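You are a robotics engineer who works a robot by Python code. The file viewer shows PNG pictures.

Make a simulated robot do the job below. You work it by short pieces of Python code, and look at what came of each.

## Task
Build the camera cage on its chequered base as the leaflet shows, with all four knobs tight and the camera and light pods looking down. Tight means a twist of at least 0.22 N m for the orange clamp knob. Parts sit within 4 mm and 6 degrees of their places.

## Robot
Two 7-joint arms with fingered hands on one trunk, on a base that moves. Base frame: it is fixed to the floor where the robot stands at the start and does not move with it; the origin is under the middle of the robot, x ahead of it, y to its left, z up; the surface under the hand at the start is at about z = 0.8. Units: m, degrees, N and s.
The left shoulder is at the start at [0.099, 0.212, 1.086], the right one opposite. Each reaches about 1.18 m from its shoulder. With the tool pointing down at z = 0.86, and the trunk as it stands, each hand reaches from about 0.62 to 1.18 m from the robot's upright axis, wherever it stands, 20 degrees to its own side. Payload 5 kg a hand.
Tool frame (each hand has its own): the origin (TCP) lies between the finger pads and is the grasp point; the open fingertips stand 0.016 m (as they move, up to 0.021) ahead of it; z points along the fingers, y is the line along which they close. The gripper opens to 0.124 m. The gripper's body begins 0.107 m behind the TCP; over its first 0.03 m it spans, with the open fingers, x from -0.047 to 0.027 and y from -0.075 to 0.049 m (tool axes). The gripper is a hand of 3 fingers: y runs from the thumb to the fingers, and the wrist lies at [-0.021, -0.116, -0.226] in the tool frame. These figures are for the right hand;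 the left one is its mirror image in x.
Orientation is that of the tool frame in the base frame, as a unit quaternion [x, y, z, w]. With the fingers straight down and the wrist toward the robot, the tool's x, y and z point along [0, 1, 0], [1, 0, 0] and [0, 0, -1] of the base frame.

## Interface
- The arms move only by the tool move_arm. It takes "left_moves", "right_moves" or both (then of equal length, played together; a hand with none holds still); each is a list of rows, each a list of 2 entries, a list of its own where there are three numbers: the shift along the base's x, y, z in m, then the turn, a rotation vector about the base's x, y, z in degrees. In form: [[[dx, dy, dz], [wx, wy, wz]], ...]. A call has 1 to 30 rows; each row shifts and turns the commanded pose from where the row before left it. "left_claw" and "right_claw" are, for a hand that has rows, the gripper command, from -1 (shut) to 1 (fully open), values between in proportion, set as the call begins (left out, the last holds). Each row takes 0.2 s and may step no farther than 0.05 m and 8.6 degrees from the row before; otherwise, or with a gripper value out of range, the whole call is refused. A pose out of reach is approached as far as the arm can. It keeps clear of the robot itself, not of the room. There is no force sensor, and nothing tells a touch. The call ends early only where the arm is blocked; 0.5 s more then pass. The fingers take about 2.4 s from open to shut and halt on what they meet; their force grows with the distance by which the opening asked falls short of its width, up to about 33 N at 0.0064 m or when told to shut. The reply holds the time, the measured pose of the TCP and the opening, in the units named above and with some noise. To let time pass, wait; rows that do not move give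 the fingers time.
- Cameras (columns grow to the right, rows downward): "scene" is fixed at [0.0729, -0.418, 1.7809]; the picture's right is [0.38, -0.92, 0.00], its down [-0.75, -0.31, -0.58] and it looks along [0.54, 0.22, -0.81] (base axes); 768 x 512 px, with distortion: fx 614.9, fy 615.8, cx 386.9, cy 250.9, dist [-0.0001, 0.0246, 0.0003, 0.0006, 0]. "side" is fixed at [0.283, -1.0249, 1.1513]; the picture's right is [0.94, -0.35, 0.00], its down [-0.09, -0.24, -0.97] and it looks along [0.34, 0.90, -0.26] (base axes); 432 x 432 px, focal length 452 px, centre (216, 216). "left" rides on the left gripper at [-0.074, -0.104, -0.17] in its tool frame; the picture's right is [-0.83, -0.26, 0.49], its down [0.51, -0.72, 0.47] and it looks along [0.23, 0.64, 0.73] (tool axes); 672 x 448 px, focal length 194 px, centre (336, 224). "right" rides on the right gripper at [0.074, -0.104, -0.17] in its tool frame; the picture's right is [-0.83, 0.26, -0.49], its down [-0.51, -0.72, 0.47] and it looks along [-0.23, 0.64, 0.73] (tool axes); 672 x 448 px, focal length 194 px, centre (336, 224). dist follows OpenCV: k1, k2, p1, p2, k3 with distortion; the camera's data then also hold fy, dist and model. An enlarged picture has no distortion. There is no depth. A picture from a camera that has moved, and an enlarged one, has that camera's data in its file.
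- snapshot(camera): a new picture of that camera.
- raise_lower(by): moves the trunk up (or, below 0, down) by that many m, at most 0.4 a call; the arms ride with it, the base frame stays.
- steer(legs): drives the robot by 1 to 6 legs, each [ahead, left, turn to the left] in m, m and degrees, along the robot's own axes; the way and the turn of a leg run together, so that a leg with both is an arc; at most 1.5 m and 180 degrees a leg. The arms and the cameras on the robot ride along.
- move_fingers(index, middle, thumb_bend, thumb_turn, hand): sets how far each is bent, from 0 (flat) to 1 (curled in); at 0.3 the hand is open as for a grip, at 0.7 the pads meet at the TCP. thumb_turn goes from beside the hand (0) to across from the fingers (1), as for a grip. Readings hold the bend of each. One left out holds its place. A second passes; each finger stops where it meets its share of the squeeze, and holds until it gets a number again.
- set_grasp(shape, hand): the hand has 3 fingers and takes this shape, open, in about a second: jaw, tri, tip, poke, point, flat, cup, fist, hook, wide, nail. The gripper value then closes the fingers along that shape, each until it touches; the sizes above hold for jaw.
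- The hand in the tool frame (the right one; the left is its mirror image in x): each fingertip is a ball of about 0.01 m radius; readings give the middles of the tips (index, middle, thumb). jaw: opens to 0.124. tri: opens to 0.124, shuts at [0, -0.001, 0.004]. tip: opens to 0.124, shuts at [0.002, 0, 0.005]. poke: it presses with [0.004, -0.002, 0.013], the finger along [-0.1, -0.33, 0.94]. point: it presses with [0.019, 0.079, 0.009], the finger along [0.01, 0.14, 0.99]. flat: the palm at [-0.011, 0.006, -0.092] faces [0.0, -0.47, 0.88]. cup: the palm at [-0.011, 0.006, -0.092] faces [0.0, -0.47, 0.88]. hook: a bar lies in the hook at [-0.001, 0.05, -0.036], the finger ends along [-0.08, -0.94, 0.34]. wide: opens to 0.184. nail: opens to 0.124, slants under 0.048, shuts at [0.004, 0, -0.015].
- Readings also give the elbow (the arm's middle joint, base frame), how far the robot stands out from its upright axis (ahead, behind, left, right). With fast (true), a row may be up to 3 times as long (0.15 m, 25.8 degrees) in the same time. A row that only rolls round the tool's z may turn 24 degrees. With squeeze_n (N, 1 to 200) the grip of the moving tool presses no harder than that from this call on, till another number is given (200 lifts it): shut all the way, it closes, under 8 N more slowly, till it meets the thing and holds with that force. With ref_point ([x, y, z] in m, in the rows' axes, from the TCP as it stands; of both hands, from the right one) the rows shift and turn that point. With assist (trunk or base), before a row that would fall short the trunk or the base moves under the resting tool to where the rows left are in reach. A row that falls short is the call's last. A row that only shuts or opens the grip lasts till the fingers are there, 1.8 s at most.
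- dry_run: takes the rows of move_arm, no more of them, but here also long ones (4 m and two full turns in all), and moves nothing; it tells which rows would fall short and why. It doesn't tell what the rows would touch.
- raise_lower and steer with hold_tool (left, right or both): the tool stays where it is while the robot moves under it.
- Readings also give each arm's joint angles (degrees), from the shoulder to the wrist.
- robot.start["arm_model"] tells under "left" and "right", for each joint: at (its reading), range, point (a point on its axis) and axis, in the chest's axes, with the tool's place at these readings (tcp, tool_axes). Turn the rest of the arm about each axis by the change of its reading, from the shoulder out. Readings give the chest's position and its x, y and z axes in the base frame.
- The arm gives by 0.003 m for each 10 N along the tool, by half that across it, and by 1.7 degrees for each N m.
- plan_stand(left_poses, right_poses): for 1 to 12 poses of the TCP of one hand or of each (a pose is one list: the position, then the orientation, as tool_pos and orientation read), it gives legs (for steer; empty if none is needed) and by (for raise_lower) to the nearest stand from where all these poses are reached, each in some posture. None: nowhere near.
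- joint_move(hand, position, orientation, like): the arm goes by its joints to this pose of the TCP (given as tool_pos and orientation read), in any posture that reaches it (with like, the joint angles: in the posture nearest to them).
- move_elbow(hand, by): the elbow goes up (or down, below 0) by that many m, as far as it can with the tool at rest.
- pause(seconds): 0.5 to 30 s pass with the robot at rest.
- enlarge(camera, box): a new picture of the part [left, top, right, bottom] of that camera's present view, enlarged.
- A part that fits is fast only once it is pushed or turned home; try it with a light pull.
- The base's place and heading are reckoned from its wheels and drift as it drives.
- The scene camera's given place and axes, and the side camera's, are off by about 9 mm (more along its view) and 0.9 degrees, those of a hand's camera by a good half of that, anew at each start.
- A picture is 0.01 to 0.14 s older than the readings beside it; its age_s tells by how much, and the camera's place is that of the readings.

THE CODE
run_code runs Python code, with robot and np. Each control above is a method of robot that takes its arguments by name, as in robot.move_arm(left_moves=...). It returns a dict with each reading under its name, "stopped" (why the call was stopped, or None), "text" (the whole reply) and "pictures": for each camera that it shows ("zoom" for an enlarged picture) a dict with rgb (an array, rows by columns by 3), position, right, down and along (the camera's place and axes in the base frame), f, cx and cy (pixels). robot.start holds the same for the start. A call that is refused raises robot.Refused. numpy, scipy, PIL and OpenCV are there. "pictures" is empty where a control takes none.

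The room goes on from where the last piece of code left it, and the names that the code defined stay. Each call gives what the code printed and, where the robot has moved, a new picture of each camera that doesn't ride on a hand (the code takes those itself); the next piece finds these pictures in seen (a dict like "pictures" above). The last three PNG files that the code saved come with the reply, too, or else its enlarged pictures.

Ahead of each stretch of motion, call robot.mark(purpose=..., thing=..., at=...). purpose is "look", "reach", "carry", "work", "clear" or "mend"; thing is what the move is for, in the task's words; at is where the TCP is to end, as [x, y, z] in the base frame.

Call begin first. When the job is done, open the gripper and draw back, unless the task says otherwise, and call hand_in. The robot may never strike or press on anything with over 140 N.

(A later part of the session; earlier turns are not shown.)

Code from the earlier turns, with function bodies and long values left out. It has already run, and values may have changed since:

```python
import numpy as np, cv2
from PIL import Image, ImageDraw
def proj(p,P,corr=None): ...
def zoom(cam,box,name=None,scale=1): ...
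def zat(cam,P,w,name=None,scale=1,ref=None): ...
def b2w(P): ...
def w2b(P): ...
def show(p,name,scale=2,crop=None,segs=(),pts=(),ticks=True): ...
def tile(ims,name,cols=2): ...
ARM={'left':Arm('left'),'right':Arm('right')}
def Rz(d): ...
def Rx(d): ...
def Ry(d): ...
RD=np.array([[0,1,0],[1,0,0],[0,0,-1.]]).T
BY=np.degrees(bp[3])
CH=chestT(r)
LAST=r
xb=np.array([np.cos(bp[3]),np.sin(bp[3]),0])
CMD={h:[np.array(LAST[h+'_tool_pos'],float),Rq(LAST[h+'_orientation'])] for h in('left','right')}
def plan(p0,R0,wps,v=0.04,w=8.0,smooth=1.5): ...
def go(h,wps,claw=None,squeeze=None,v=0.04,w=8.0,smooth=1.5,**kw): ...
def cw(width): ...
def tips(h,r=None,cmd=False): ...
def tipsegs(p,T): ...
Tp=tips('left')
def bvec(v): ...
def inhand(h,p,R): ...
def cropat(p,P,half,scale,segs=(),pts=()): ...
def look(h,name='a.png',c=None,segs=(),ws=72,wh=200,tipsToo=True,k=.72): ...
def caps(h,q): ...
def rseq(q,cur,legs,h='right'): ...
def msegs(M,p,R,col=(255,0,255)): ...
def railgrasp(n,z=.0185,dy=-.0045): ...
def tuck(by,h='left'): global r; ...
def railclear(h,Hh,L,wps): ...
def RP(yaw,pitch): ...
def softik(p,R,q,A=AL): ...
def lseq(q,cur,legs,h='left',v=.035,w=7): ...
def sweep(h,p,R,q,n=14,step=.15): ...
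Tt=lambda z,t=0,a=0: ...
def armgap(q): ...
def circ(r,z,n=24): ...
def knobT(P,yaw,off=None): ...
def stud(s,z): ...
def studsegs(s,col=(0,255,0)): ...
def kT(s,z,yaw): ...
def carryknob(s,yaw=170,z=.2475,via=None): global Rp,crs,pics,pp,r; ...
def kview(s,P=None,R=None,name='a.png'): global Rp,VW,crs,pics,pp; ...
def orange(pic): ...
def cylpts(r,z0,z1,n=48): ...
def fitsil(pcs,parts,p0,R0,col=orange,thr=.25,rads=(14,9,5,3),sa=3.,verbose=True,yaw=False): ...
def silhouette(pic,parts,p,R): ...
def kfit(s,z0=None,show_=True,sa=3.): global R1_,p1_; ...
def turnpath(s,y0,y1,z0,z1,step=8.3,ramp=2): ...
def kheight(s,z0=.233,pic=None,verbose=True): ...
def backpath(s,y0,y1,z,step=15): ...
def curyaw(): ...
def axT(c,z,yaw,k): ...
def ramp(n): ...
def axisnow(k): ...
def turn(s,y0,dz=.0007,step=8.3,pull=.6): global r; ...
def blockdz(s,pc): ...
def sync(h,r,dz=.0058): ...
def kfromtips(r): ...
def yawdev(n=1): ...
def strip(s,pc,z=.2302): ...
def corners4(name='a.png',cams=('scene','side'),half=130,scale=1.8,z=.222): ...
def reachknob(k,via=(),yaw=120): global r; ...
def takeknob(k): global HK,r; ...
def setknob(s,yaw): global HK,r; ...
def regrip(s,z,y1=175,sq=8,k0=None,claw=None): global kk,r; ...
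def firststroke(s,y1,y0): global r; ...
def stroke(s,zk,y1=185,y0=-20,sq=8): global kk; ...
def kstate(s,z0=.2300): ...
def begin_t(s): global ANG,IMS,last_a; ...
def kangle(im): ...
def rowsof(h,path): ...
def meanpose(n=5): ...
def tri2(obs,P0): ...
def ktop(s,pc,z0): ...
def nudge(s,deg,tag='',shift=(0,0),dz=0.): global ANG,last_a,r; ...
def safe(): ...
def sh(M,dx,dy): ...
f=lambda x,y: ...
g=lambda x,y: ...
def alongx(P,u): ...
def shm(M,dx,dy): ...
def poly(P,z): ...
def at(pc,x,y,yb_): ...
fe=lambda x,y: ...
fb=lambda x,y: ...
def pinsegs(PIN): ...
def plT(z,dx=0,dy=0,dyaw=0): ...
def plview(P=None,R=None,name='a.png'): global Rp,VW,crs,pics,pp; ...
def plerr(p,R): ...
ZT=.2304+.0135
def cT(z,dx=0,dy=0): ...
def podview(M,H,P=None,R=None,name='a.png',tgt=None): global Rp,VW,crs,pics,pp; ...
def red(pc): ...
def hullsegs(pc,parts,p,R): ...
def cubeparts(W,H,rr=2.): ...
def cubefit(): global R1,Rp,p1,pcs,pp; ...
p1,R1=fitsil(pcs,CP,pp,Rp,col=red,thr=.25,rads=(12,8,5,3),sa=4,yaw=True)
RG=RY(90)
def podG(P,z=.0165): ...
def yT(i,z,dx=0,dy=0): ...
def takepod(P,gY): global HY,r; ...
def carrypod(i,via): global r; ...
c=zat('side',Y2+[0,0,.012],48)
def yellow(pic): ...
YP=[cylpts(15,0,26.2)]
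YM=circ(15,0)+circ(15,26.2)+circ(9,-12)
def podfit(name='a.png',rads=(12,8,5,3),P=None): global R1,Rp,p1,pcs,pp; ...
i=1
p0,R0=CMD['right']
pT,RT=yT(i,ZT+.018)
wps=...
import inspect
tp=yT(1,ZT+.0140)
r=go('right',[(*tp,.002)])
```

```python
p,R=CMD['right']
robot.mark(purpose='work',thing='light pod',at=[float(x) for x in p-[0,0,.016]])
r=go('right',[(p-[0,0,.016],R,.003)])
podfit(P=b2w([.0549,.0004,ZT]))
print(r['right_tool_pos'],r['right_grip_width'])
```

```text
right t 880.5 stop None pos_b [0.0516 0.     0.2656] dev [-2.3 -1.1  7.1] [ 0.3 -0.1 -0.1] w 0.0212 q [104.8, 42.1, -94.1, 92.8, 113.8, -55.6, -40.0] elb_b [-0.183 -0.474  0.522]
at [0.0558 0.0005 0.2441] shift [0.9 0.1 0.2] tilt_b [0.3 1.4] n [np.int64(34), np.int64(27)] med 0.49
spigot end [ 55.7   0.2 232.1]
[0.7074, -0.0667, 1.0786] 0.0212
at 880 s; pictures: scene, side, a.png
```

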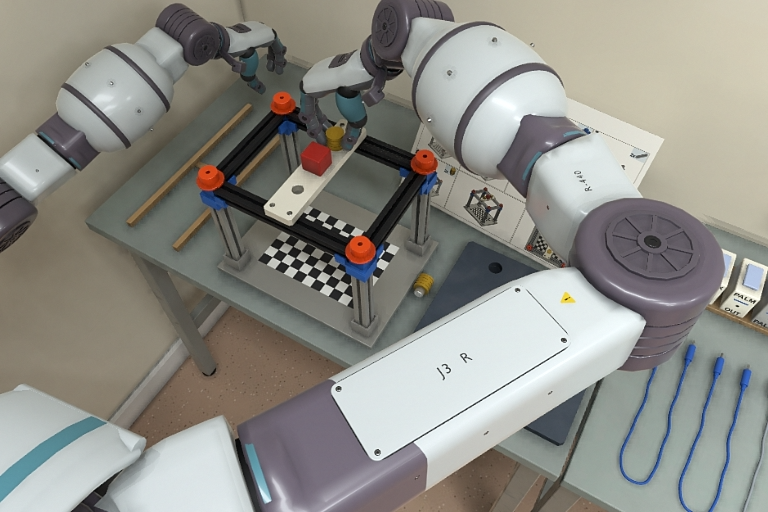

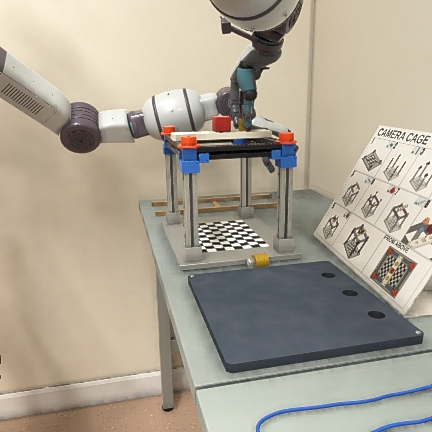

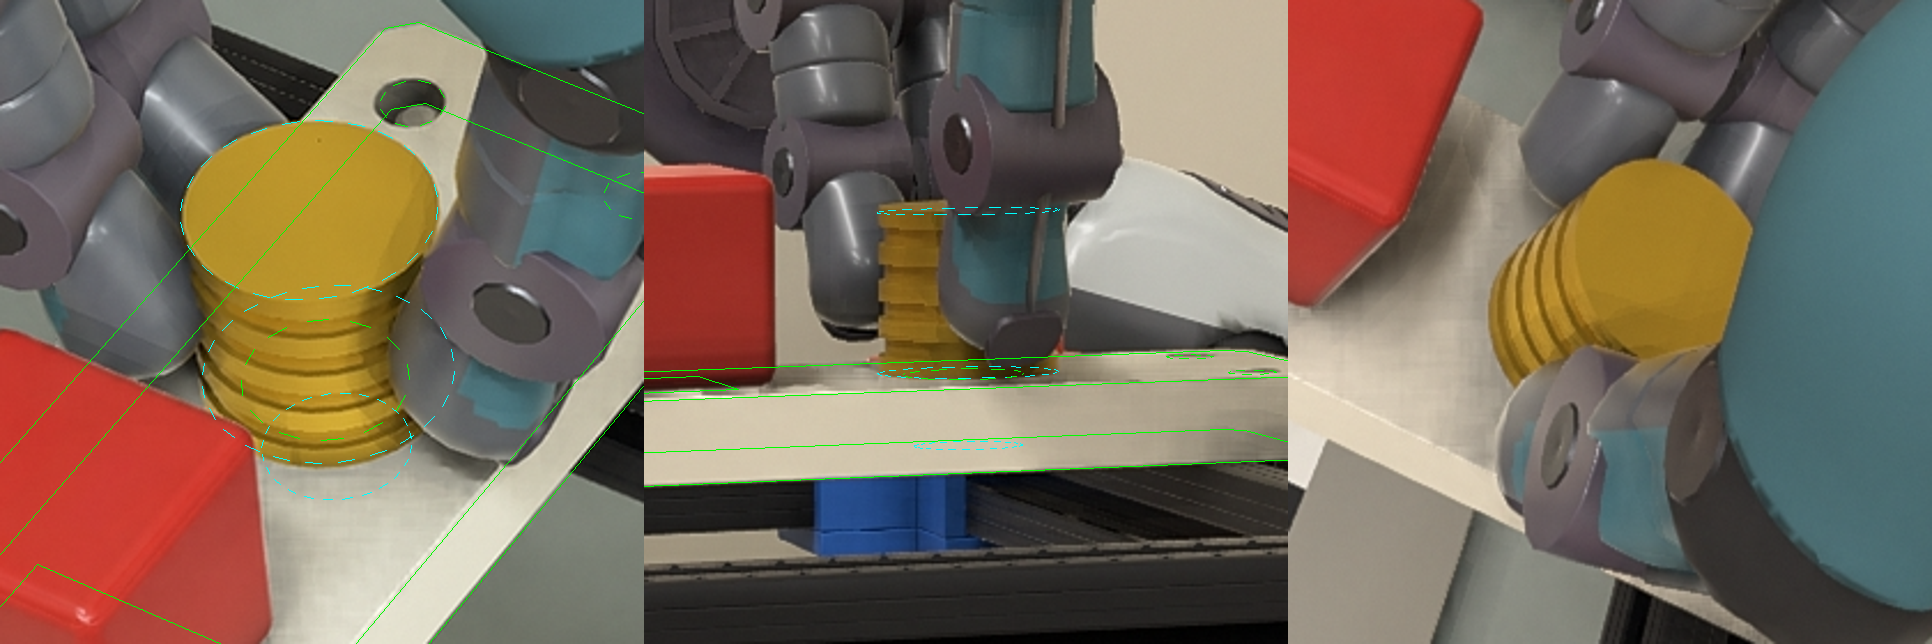

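```python
p,R=CMD['right']; pseat=p+[0,0,.0013]
robot.mark(purpose='work',thing='light pod',at=[float(x) for x in p-[0,0,.0025]])
r=go('right',[(p-[0,0,.0025],R,.002)])
podfit(None,P=b2w([.0549,.0004,ZT]))
r=go('right',[(pseat+[0,0,.002],R,.003)])
podfit(P=b2w([.0549,.0004,ZT]))
print(r['right_tool_pos'],r['right_grip_width'])
```

```text
right t 881.4 stop None pos_b [0.0522 0.0003 0.2644] dev [-1.7 -0.9  8.4] [ 0.2 -0.4 -0.1] w 0.0214 q [104.7, 42.1, -94.0, 92.8, 113.8, -55.6, -40.1] elb_b [-0.187 -0.474  0.522]
at [0.0557 0.0005 0.2441] shift [0.8 0.1 0.2] tilt_b [0.3 1.4] n [np.int64(33), np.int64(27)] med 0.42
spigot end [ 55.7   0.2 232.1]
right t 882.5 stop None pos_b [0.0524 0.0002 0.2667] dev [-1.5 -1.   4.9] [ 0.1 -0.1 -0.1] w 0.0222 q [104.8, 42.2, -93.8, 92.9, 113.7, -55.9, -39.8] elb_b [-0.187 -0.472  0.523]
at [0.0558 0.0001 0.2456] shift [ 0.9 -0.3  1.7] tilt_b [0.8 1.4] n [np.int64(31), np.int64(22)] med 0.45
spigot end [ 55.7  -0.2 233.6]
[0.7082, -0.0666, 1.0797] 0.0222
at 883 s; pictures: scene, side, a.png
```

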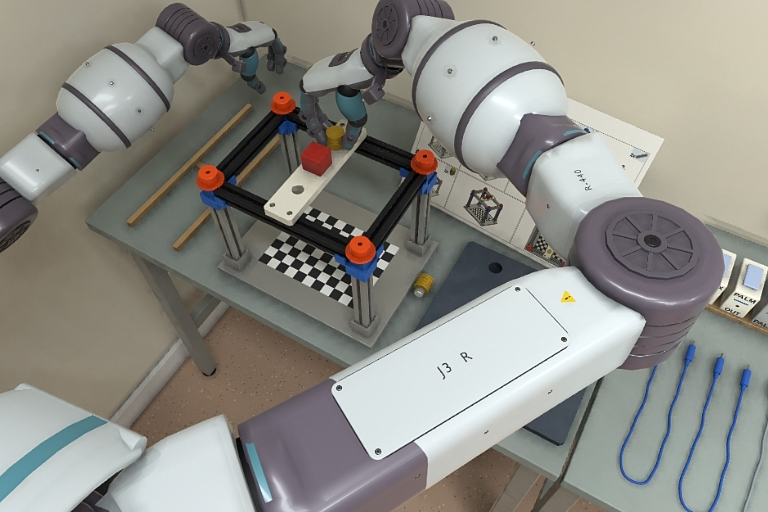

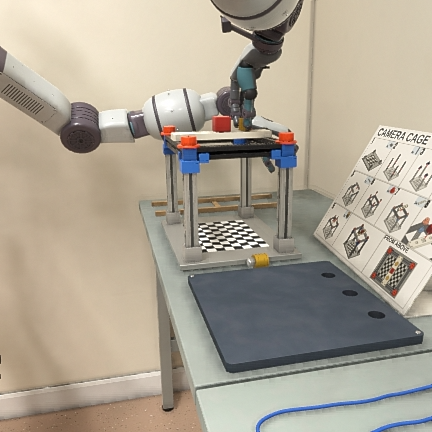

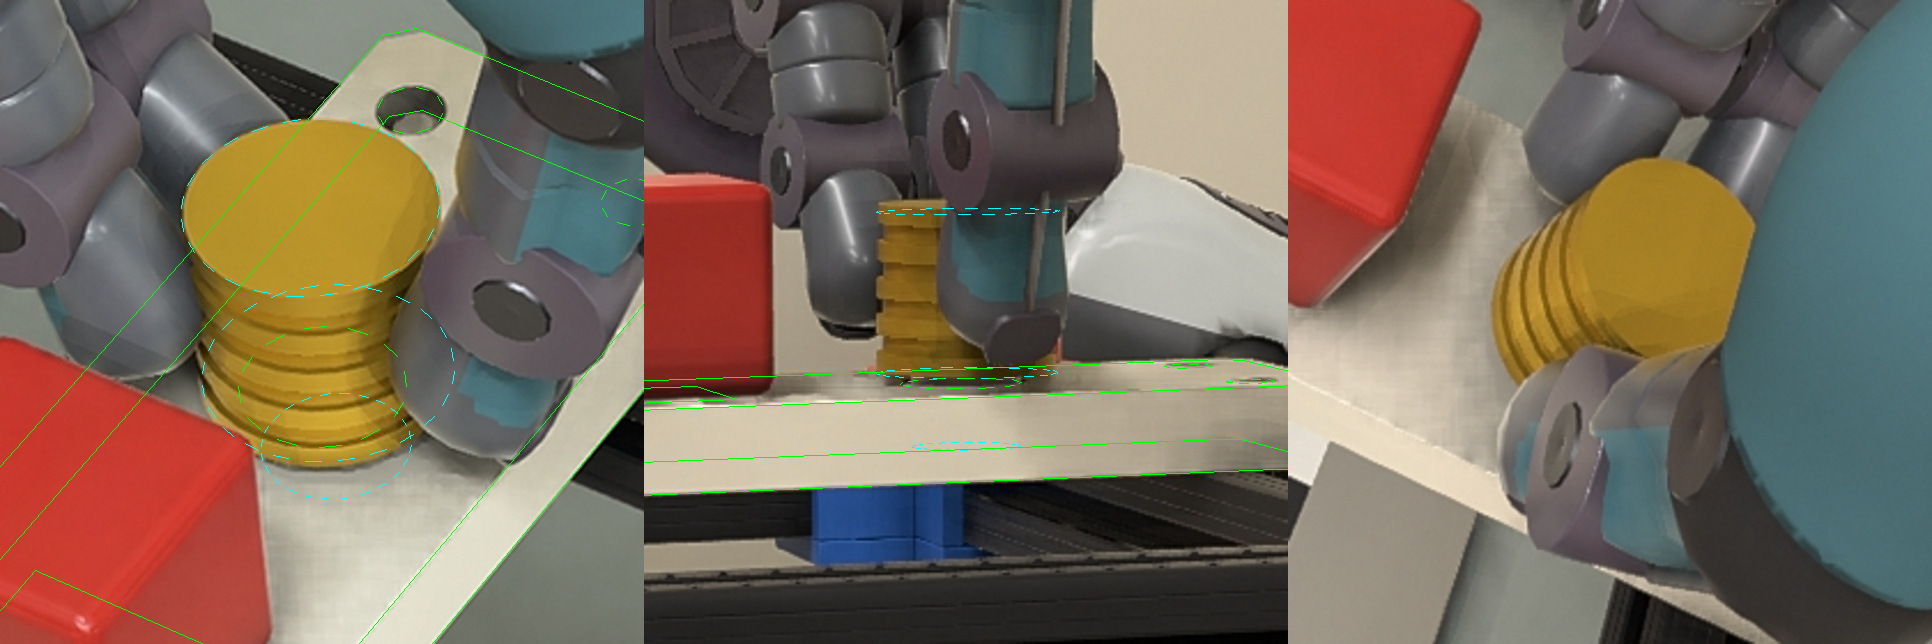

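```python
print(LAST['t'],LAST['right_tool_pos'],LAST['right_grip_width'],LAST['right_shape'],np.round(w2b(CMD['right'][0]),4), np.round(w2b(pseat),4))
a=robot.enlarge(camera='side',box=[305,190,432,317])['pictures']['zoom']
Image.fromarray(a['rgb']).resize((1000,1000),Image.LANCZOS).save('l.png')
podfit('a.png',P=b2w([.0549,.0004,ZT]))
```

```text
882.5 [0.7082, -0.0666, 1.0797] 0.0222 tri [0.0537 0.0014 0.2618] [0.0537 0.0014 0.2598]
at [0.0558 0.0001 0.2456] shift [ 0.9 -0.3  1.7] tilt_b [0.7 1.3] n [np.int64(32), np.int64(23)] med 0.5
spigot end [ 55.7  -0.1 233.6]
at 883 s; pictures: l.png, a.png
```

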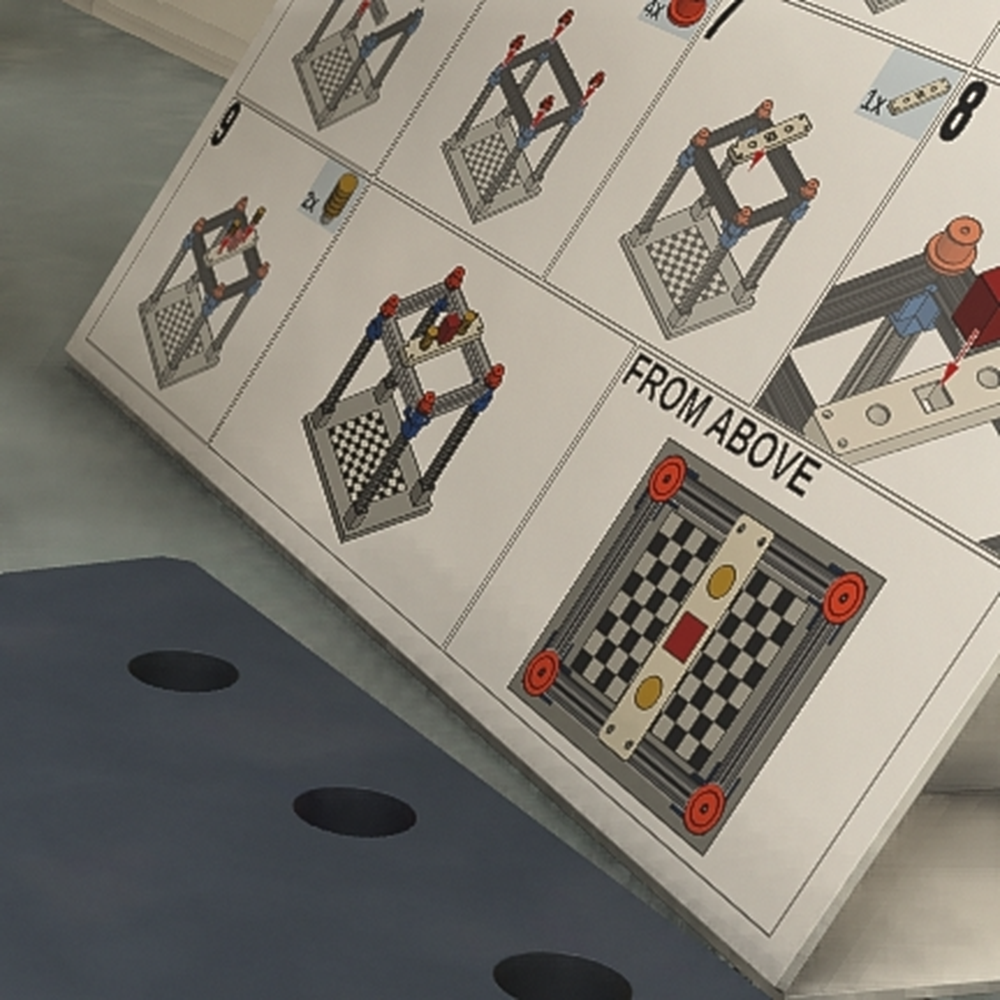

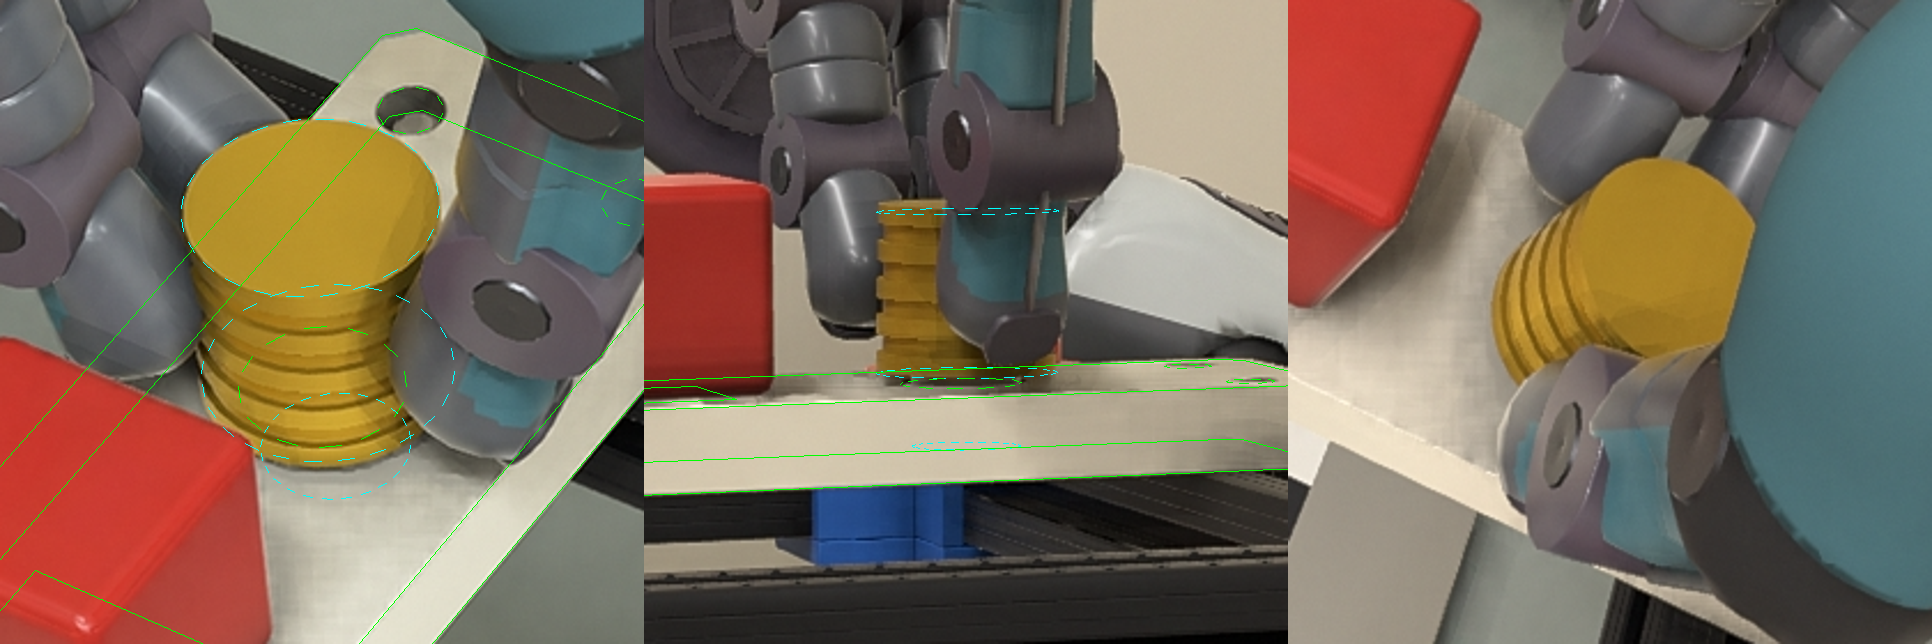

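```python
p,R=CMD['right']
robot.mark(purpose='work',thing='light pod',at=[float(x) for x in pseat-[0,0,.0045]])
r=go('right',[(pseat-[0,0,.0045],R,.003)])
robot.mark(purpose='clear',thing='light pod',at=[float(x) for x in pseat+[0,0,.06]])
r=go('right',[(pseat+[0,0,.002],R,.003,4),(pseat+[0,0,.06],R,.025)],claw=cw(.048))
podfit(P=b2w([.0549,.0004,ZT]))
print(r['right_tool_pos'],r['right_grip_width'])
```

```text
right t 883.8 stop None pos_b [0.0523 0.0009 0.2642] dev [-1.5 -0.3  8.9] [ 0.3 -0.3 -0.2] w 0.021 q [104.4, 42.1, -93.7, 92.8, 113.6, -55.7, -40.0] elb_b [-0.186 -0.474  0.521]
right t 886.9 stop None pos_b [ 0.052  -0.0008  0.3242] dev [-2.  -2.   4.4] [ 0.3 -0.3 -0.2] w 0.0485 q [109.1, 42.3, -93.0, 93.0, 116.2, -59.1, -38.3] elb_b [-0.188 -0.473  0.551]
at [0.0552 0.0002 0.2445] shift [ 0.3 -0.2  0.6] tilt_b [0.1 0.5] n [np.int64(35), np.int64(25)] med 0.93
spigot end [ 55.2   0.1 232.5]
[0.7077, -0.0676, 1.1372] 0.0485
at 887 s; pictures: scene, side, a.png
```

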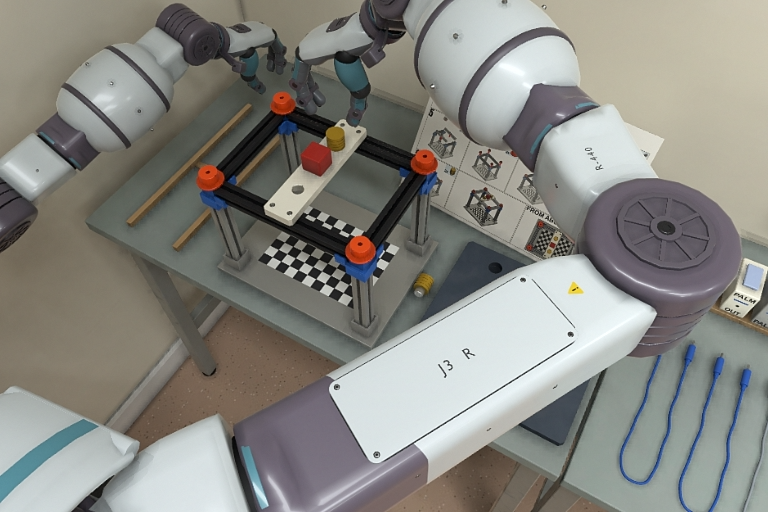

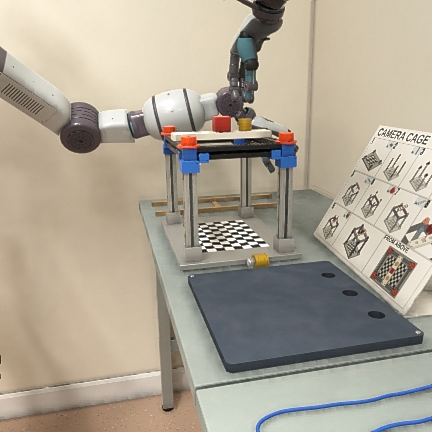

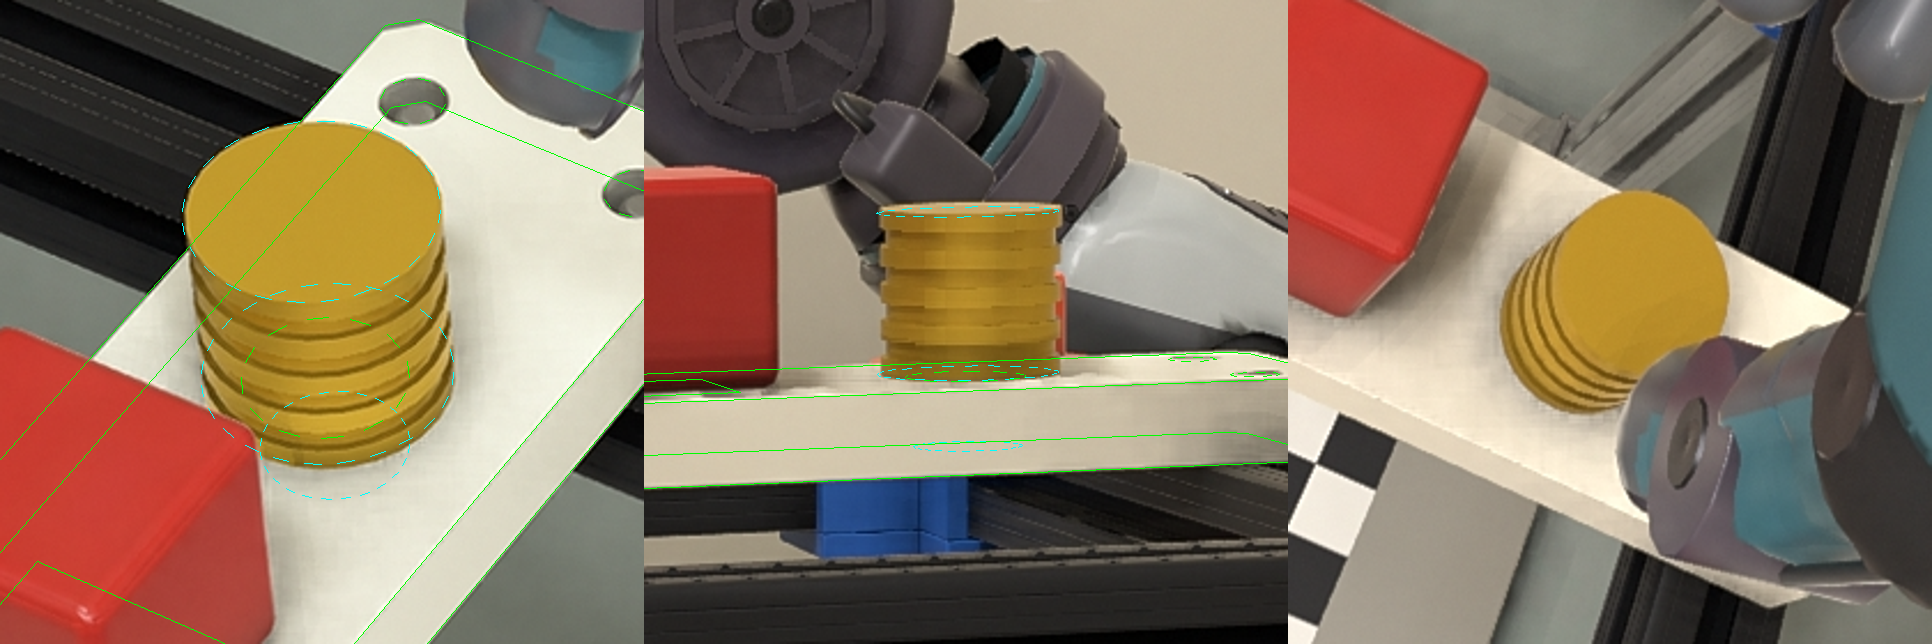

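```python
RB=Rz(BY)
Rl=RB@Ry(90)   # pod z (spigot->top) along +x_b
print(np.round(RB.T@Rl[:,2],2))
P0=b2w([.019,-.191,.002])
pcs=[zat('scene',P0+.01*xb,128),zat('side',P0+.01*xb,72)]
def fitlie(pcs,p0,R0,rads=(14,9,5,3)):
    p,R=fitsil(pcs,YP,p0,R0,col=yellow,thr=.16,rads=rads,sa=6,yaw=True,verbose=False)
    a=RB.T@R[:,2]; print('base',np.round(w2b(p)*1000,1),'centre',np.round(w2b(p+R[:,2]*.0131)*1000,1),'axis az %.1f el %.1f'%(np.degrees(np.arctan2(a[1],a[0])),np.degrees(np.arcsin(a[2]))))
    return p,R
pl,Rl1=fitlie(pcs,P0,Rl)
ims=[cropat(pc,pl,220,1.6,segs=msegs(YM,pl,Rl1,(0,255,255)))[0] for pc in pcs]
tile(ims,'a.png',2)
# camera body size
pt,Rt=CMD['right']; cam=pt+Rt@[.074,-.104,-.17]
z=zat('scene',cam,200); show(z,'b.png',1.3)
```

```text
[1. 0. 0.]
base [  16.2 -190.     2.5] centre [  29.3 -189.1    2. ] axis az 4.3 el -2.2
at 887 s; pictures: a.png, b.png
```

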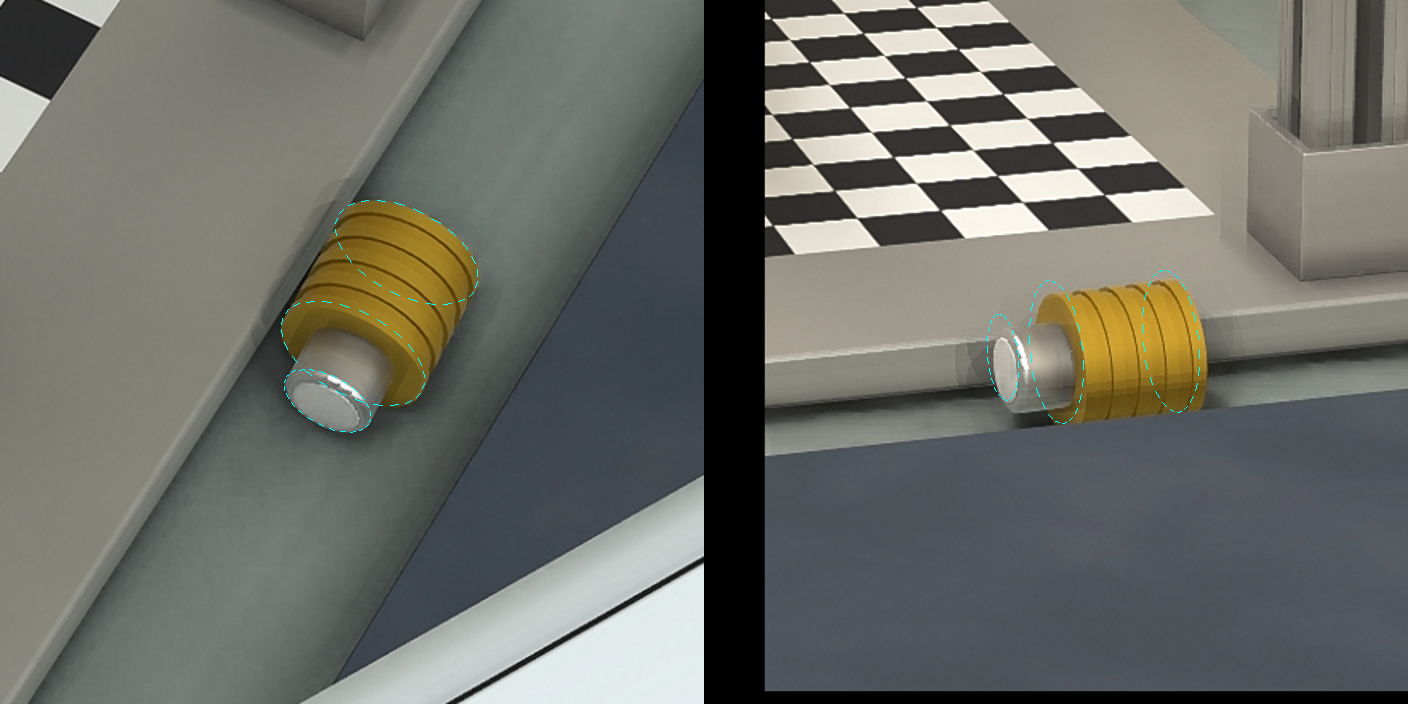

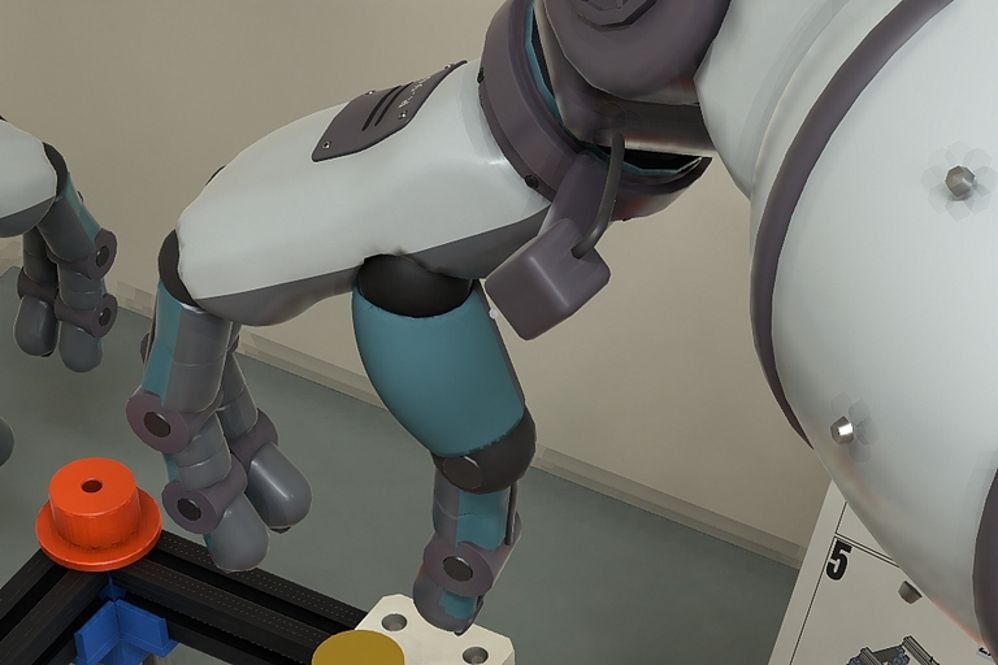

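```python
def RL(yaw,lean): return Rz(BY)@Rx(lean)@Rz(yaw)@RD
print(np.round(RB.T@RL(0,28),2))
q0=np.radians(LAST['right_joint angles'])
for lean in (22,28,34):
    print(lean)
    R=RL(2,lean); G=b2w([.0246,-.1915,.003])
    rseq(q0,CMD['right'],[('out',[(b2w([.04,-.25,.31]),RL(45,lean/2))]),('hover',[(G-R[:,2]*.06,R)]),('grasp',[(G,R)]),('lift',[(G-R[:,2]*.04,R)]),('place',[(b2w([.06,-.30,.02]),RL(0,0))]),
      ('regrip',[(b2w([.06,-.30,.06]),RL(0,0)),(b2w([.06,-.30,.06]),RL(90,0)),(b2w([.06,-.30,.011]),RL(90,0))]),('tiltA',[(b2w([.135,-.289,.05]),RP(90,62)),(b2w([.135,-.289,.02]),RP(90,62))])])
print('B')
R=RL(2,28)
rseq(q0,CMD['right'],[('out',[(b2w([.04,-.25,.31]),RL(45,14))]),('grasp',[(G,R)]),('place',[(b2w([.1,-.30,.06]),RL(90,0)),(b2w([.1,-.30,.02]),RL(90,0))]),
      ('regrip',[(b2w([.1,-.30,.06]),RL(0,0)),(b2w([.1,-.30,.011]),RL(0,0))]),('tiltB',[(b2w([.131,-.289,.05]),RL(0,65)),(b2w([.131,-.289,.02]),RL(0,65))])])
print(np.round(RB.T@RP(90,62),2))
```

```text
[[ 0.    1.    0.  ]
 [ 0.88  0.    0.47]
 [ 0.47  0.   -0.88]]
22
   out marg 35 err 0.000 [111  74 -98 109 103 -43  -6] elb [ 0.2  -0.66  1.35] los cam 0.018 | palm 0.099
   hover marg 31 err 0.000 [  86   68 -101  111   35  -32   86] elb [ 0.23 -0.64  1.26] los neck 0.012 | palm 0.077
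   grasp marg 34 err 0.000 [  80   63 -100  107   27  -31   92] elb [ 0.25 -0.62  1.23] los neck 0.007 | palm 0.074
   lift marg 34 err 0.000 [  84   66 -101  110   32  -31   88] elb [ 0.24 -0.63  1.25] los neck 0.010 | palm 0.076
   place marg 34 err 0.000 [  90   64 -106  105   33  -47   77] elb [ 0.26 -0.63  1.27] los neck -0.016 | palm 0.090
   regrip marg 28 err 0.000 [  89   57 -103   78  129  -51  -85] elb [ 0.31 -0.6   1.25] los palm 0.046 | palm 0.095
   tiltA marg 35 err 0.000 [  42   61  -52   93  123   -7 -136] elb [ 0.17 -0.61  1.12] los palm -0.008 | wrist 0.066
28
   out marg 35 err 0.000 [109  75 -97 108 106 -41  -9] elb [ 0.19 -0.66  1.35] los cam 0.019 | palm 0.099
   hover marg 32 err 0.000 [ 82  69 -98 109  37 -24  85] elb [ 0.22 -0.65  1.26] los cam 0.011 | palm 0.071
   grasp marg 35 err 0.000 [ 75  64 -95 105  27 -24  93] elb [ 0.24 -0.63  1.22] los cam 0.007 | palm 0.067
   lift marg 36 err 0.000 [ 80  68 -98 108  33 -24  88] elb [ 0.23 -0.64  1.24] los cam 0.010 | palm 0.070
   place marg 36 err 0.000 [  88   64 -103  105   33  -47   76] elb [ 0.26 -0.63  1.26] los neck -0.017 | palm 0.090
   regrip marg 32 err 0.000 [  88   58 -101   78  128  -52  -84] elb [ 0.31 -0.6   1.25] los palm 0.046 | palm 0.095
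   tiltA marg 36 err 0.000 [  42   60  -52   93  122   -7 -135] elb [ 0.17 -0.61  1.12] los palm -0.008 | wrist 0.066
34
   out marg 36 err 0.000 [107  76 -96 108 110 -39 -12] elb [ 0.19 -0.67  1.34] los cam 0.023 | palm 0.098
   hover marg 34 err 0.000 [ 78  70 -95 107  41 -17  83] elb [ 0.2  -0.65  1.25] los cam 0.006 | wrist 0.059
   grasp marg 38 err 0.000 [ 69  65 -89 103  30 -18  91] elb [ 0.22 -0.63  1.2 ] los cam 0.001 | wrist 0.054
   lift marg 38 err 0.000 [ 75  69 -93 106  37 -17  86] elb [ 0.21 -0.64  1.23] los cam 0.004 | wrist 0.057
   place marg 37 err 0.000 [ 84  65 -99 105  33 -48  74] elb [ 0.25 -0.63  1.25] los neck -0.017 | palm 0.090
   regrip marg 36 err 0.000 [ 86  58 -97  78 126 -53 -83] elb [ 0.3  -0.6   1.24] los palm 0.046 | palm 0.095
   tiltA marg 37 err 0.000 [  41   60  -52   93  120   -7 -134] elb [ 0.17 -0.61  1.11] los palm -0.008 | wrist 0.066
B
   out marg 35 err 0.000 [109  75 -97 108 106 -41  -9] elb [ 0.19 -0.66  1.35] los cam 0.019 | palm 0.099
   grasp marg 33 err 0.000 [ 73  64 -93 105  29 -24  91] elb [ 0.24 -0.63  1.21] los cam 0.007 | palm 0.067
   place marg 0 err 0.000 [ 112   44 -145   70   -9   46   72] elb [ 0.4  -0.53  1.35] los upper -0.005 | palm 0.096
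   regrip marg 0 err 0.112 [ 112   51 -147   84  -42   -1  172] elb [ 0.35 -0.57  1.35] los cam 0.025 | wrist 0.062
   tiltB marg 0 err 0.098 [ 54  57 -66  69  -9  31 142] elb [ 0.22 -0.6   1.13] los palm 0.067 | neck -0.040
[[-0.47  0.    0.88]
 [ 0.    1.   -0.  ]
 [-0.88  0.   -0.47]]
at 887 s; pictures: none, as the robot has not moved
```

```python
BOX=[('top',[-.125,-.165,.17],[.125,.165,.252]),('cube',[-.02,-.02,.24],[.072,.02,.278])]+[('post',[sx*.1-.014,sy*.14-.014,0],[sx*.1+.014,sy*.14+.014,.2]) for sx in(-1,1) for sy in(-1,1)]+[('sock',[sx*.1-.02,sy*.14-.02,0],[sx*.1+.02,sy*.14+.02,.03]) for sx in(-1,1) for sy in(-1,1)]
def clear(h,q,open_=.035,floor=False):
    p,R=ARM[h].fk(q,CH,True)[:2]; T=lambda x,y,z:p+R@np.array([x,y,z])
    C=caps(h,q)+[('fing',T(0,open_,-.003),T(0,open_+.025,-.05),.022),('fing2',T(0,open_+.025,-.05),T(0,.04,-.1),.025),('thumb',T(0,-open_,0),T(0,-open_-.02,-.05),.014),('thumb2',T(0,-open_-.02,-.05),T(.005,-.04,-.11),.022)]
    out=[]
    for n,a,b,r_ in C:
        S=np.array([w2b(a+(b-a)*t) for t in np.linspace(0,1,12)])
        for bn,lo,hi in BOX:
            d=np.linalg.norm(np.maximum(np.maximum(np.array(lo)-S,S-np.array(hi)),0),axis=1).min()-r_; out.append((d,n,bn))
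        if floor and n not in('fing','thumb'): out.append((S[:,2].min()-r_,n,'tray'))
    return min(out)
def chk(legs,cur=None,q=None,h='right',**kw):
    q=np.radians(LAST[h+'_joint angles']) if q is None else q; cur=CMD[h] if cur is None else cur
    for n,wps in legs:
        path=plan(*cur,wps); cs=[];ms=[]
        for p,R in path:
            q,e=ARM[h].ik(p,R,q,CH,n=12); cs.append(clear(h,q,**kw)); ms.append(ARM[h].marg(q))
        cur=path[-1]; m=min(cs); print(n,len(path),'min clear %.3f %s-%s at row %d'%(m[0],m[1],m[2],cs.index(m)),'end %.3f %s-%s'%cs[-1],'marg',int(min(ms)))
    return q
for lean in (24,28,32):
    R=RL(2,lean); G=b2w([.0246,-.1915,.003])
    print(lean)
    chk([('in',[(b2w([.045,-.20,.33]),RL(55,8)),(b2w([.03,-.275,.24]),RL(20,20)),(G-R[:,2]*.11,R),(G-R[:,2]*.045,R)]),('grasp',[(G,R)])])
```

```text
24
in 17 min clear 0.024 fing-cube at row 0 end 0.035 fing-sock marg 30
grasp 3 min clear 0.016 fing-sock at row 2 end 0.016 fing-sock marg 35
28
in 17 min clear 0.024 fing-cube at row 0 end 0.037 fing-sock marg 30
grasp 3 min clear 0.016 fing-sock at row 2 end 0.016 fing-sock marg 36
32
in 17 min clear 0.024 fing-cube at row 0 end 0.039 fing-sock marg 30
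grasp 3 min clear 0.016 fing-sock at row 2 end 0.016 fing-sock marg 37
at 887 s; pictures: none, as the robot has not moved
```

```python
RGL=RL(2,24); G=b2w([.0246,-.1915,.003])
robot.mark(purpose='mend',thing='fallen light pod',at=[float(x) for x in G])
r=robot.set_grasp(shape='tip',hand='right'); LAST=r if 'right_tool_pos' in r else LAST
print(r['right_fingertips'],r['right_bend'],r['right_grip_width'])
r=go('right',[(b2w([.045,-.20,.33]),RL(55,8)),(b2w([.03,-.275,.24]),RL(20,20)),(G-RGL[:,2]*.11,RGL),(G-RGL[:,2]*.05,RGL,.025)],claw=cw(.058))
print(r['right_fingertips'],r['right_bend'],r['right_grip_width'])
a,b,e=look('right',c=G+[0,0,.02],segs=[],ws=100,wh=220)
```

```text
[[0.0017, 0.0687, 0.0034], [-0.0127, -0.0057, -0.053], [0.0009, -0.0706, 0.0026]] [0.31, 0.91, 0.34, 0.98] 0.1169
right t 892.2 stop None pos_b [ 0.0246 -0.2149  0.0554] dev [-0.4 -3.1  6.7] [-0.5  0.1  0. ] w 0.0567 q [85.2, 68.0, -101.4, 110.3, 34.3, -29.3, 87.1] elb_b [-0.348 -0.63   0.448]
[[-0.0001, 0.0379, 0.0056], [-0.0133, -0.0038, -0.057], [0.0001, -0.0391, 0.0036]] [0.51, 0.93, 0.52, 1.0] 0.0567
at 892 s; pictures: scene, side, a.png
```

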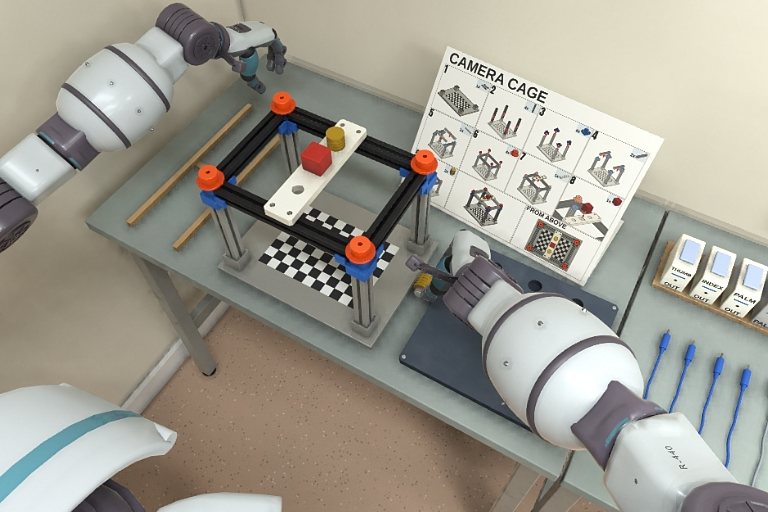

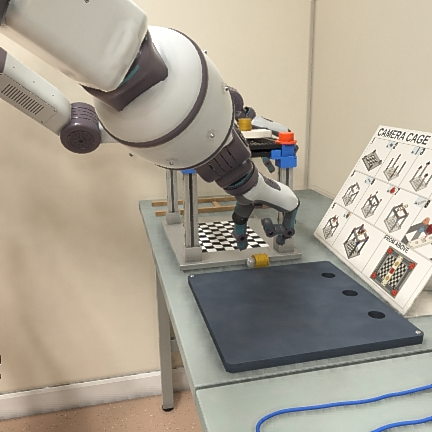

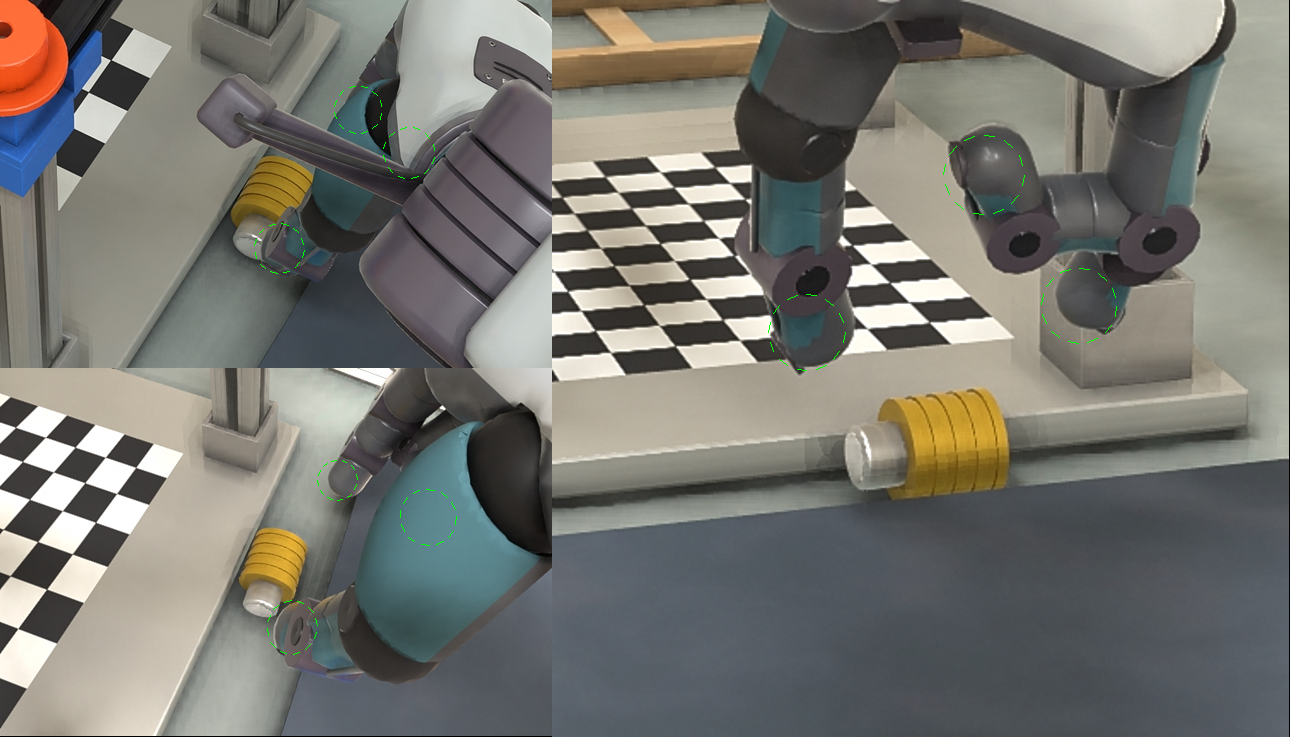

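```python
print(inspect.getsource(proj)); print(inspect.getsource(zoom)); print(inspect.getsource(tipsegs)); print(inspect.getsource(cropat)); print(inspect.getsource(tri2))
pl=b2w([.0175,-.1897,.001]); Rl1=RB@Rz(3)@Ry(90)
Tp=tips('right',cmd=True); Tm=tips('right')
c=(Tp[[0,2]].mean(0)+pl)/2
pcs=[zat('scene',c,110),zat('side',c,72),zat('right',c,130)]
ims=[show(pc,None,s,segs=msegs(YM,pl,Rl1,(0,255,255))+tipsegs(pc,Tp[[0,2]])) for pc,s in zip(pcs,(1.3,2.0,1.45))]
for im,n in zip(ims,'abc'): im.save(n+'.png')
```

```text
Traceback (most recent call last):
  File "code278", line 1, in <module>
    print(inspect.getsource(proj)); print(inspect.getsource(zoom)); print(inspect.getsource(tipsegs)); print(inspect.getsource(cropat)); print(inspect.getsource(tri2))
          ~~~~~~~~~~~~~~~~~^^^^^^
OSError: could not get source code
at 892 s; pictures: none, as the robot has not moved
```

```python
pl=b2w([.0175,-.1897,.001]); Rl1=RB@Rz(3)@Ry(90)
Tp=tips('right',cmd=True); Tm=tips('right')
c=(Tp[[0,2]].mean(0)+pl)/2
pcs=[zat('scene',c,110),zat('side',c,72),zat('right',c,130)]
ims=[show(pc,None,s,segs=msegs(YM,pl,Rl1,(0,255,255))+tipsegs(pc,Tp[[0,2]])) for pc,s in zip(pcs,(1.3,2.0,1.45))]
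for im,n in zip(ims,'abc'): im.save(n+'.png')
```

```text
at 892 s; pictures: a.png, b.png, c.png
```

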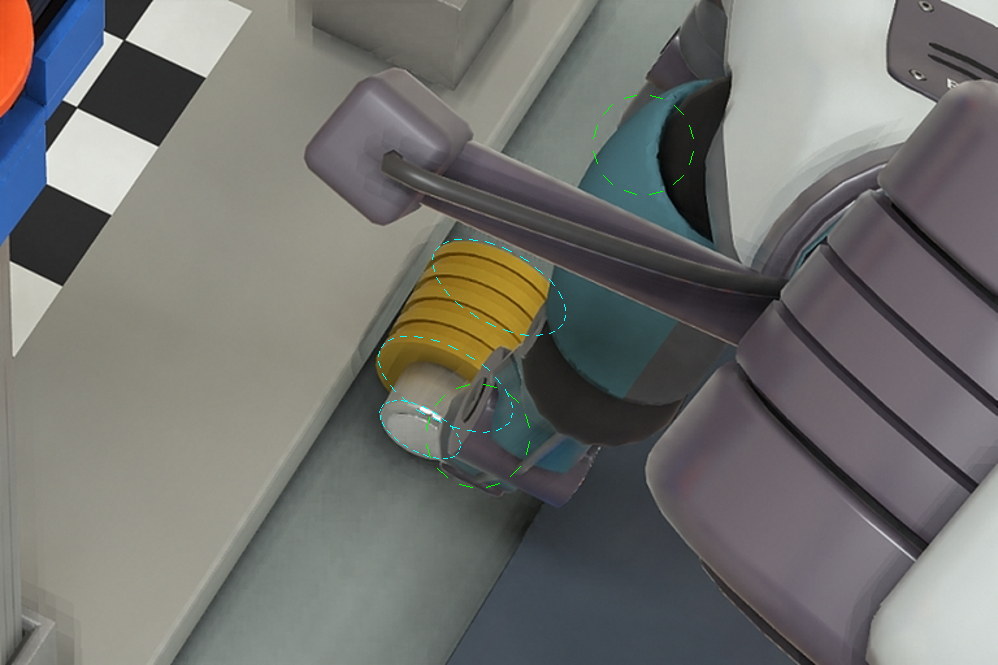

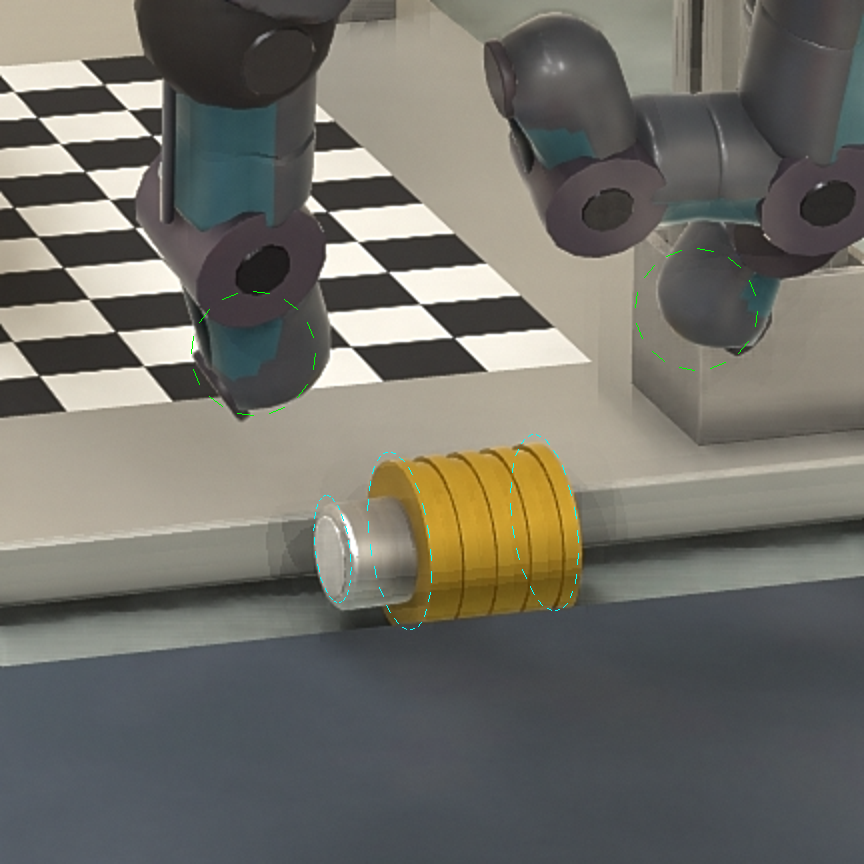

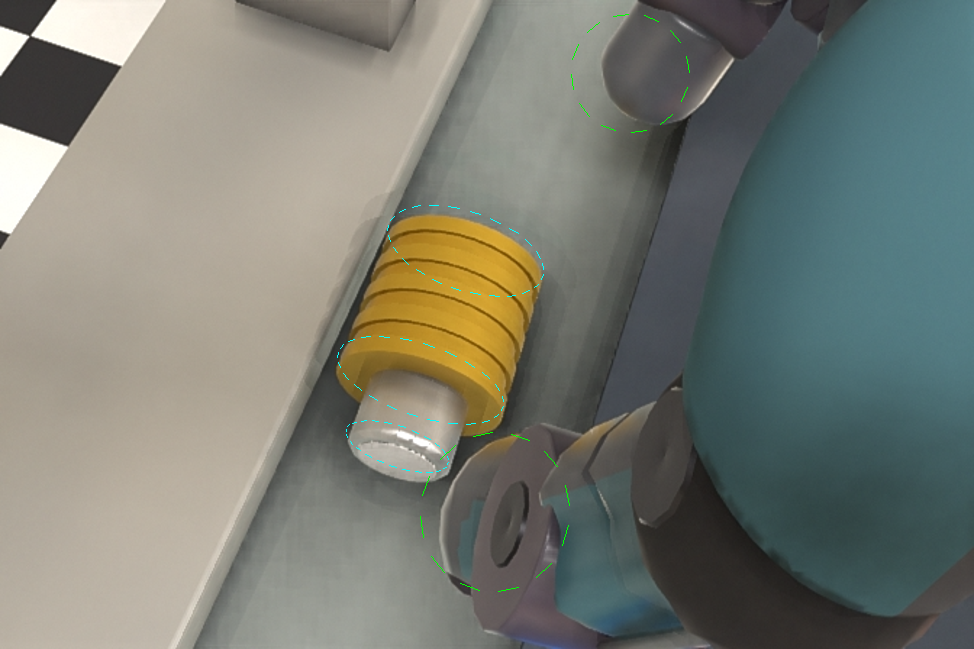

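```python
G=b2w([.0228,-.1893,.0048]); RGL=RL(3,24)
robot.mark(purpose='mend',thing='fallen light pod',at=[float(x) for x in G])
r=go('right',[(G-RGL[:,2]*.02,RGL,.018),(G,RGL,.008)],claw=cw(.053))
print(r['right_fingertips'],r['right_grip_width'])
def three(c,segs=lambda pc:[],ws=(100,64,120),names='a.png',k=.66):
    pcs=[zat('scene',c,ws[0]),zat('side',c,ws[1]),zat('right',c,ws[2])]
    ims=[cropat(pc,c,h_,s,segs=segs(pc))[0] for pc,h_,s in zip(pcs,(250,210,220),(1.28,1.524,1.4545))]
    tile(ims,names,3); return pcs
Tp=tips('right',cmd=True)
pcs=three(pl+.007*xb,lambda pc:msegs(YM,pl,Rl1,(0,255,255))+tipsegs(pc,Tp[[0,2]]))
```

```text
right t 893.7 stop None pos_b [ 0.0221 -0.1924  0.0108] dev [-1.1 -2.9  6. ] [-0.1 -0.1 -0.3] w 0.0522 q [79.6, 64.0, -99.9, 107.1, 26.2, -28.2, 93.2] elb_b [-0.332 -0.612  0.418]
[[-0.0001, 0.0368, 0.0049], [-0.0133, -0.0038, -0.057], [0.0005, -0.0383, 0.0039]] 0.0522
at 894 s; pictures: scene, side, a.png
```

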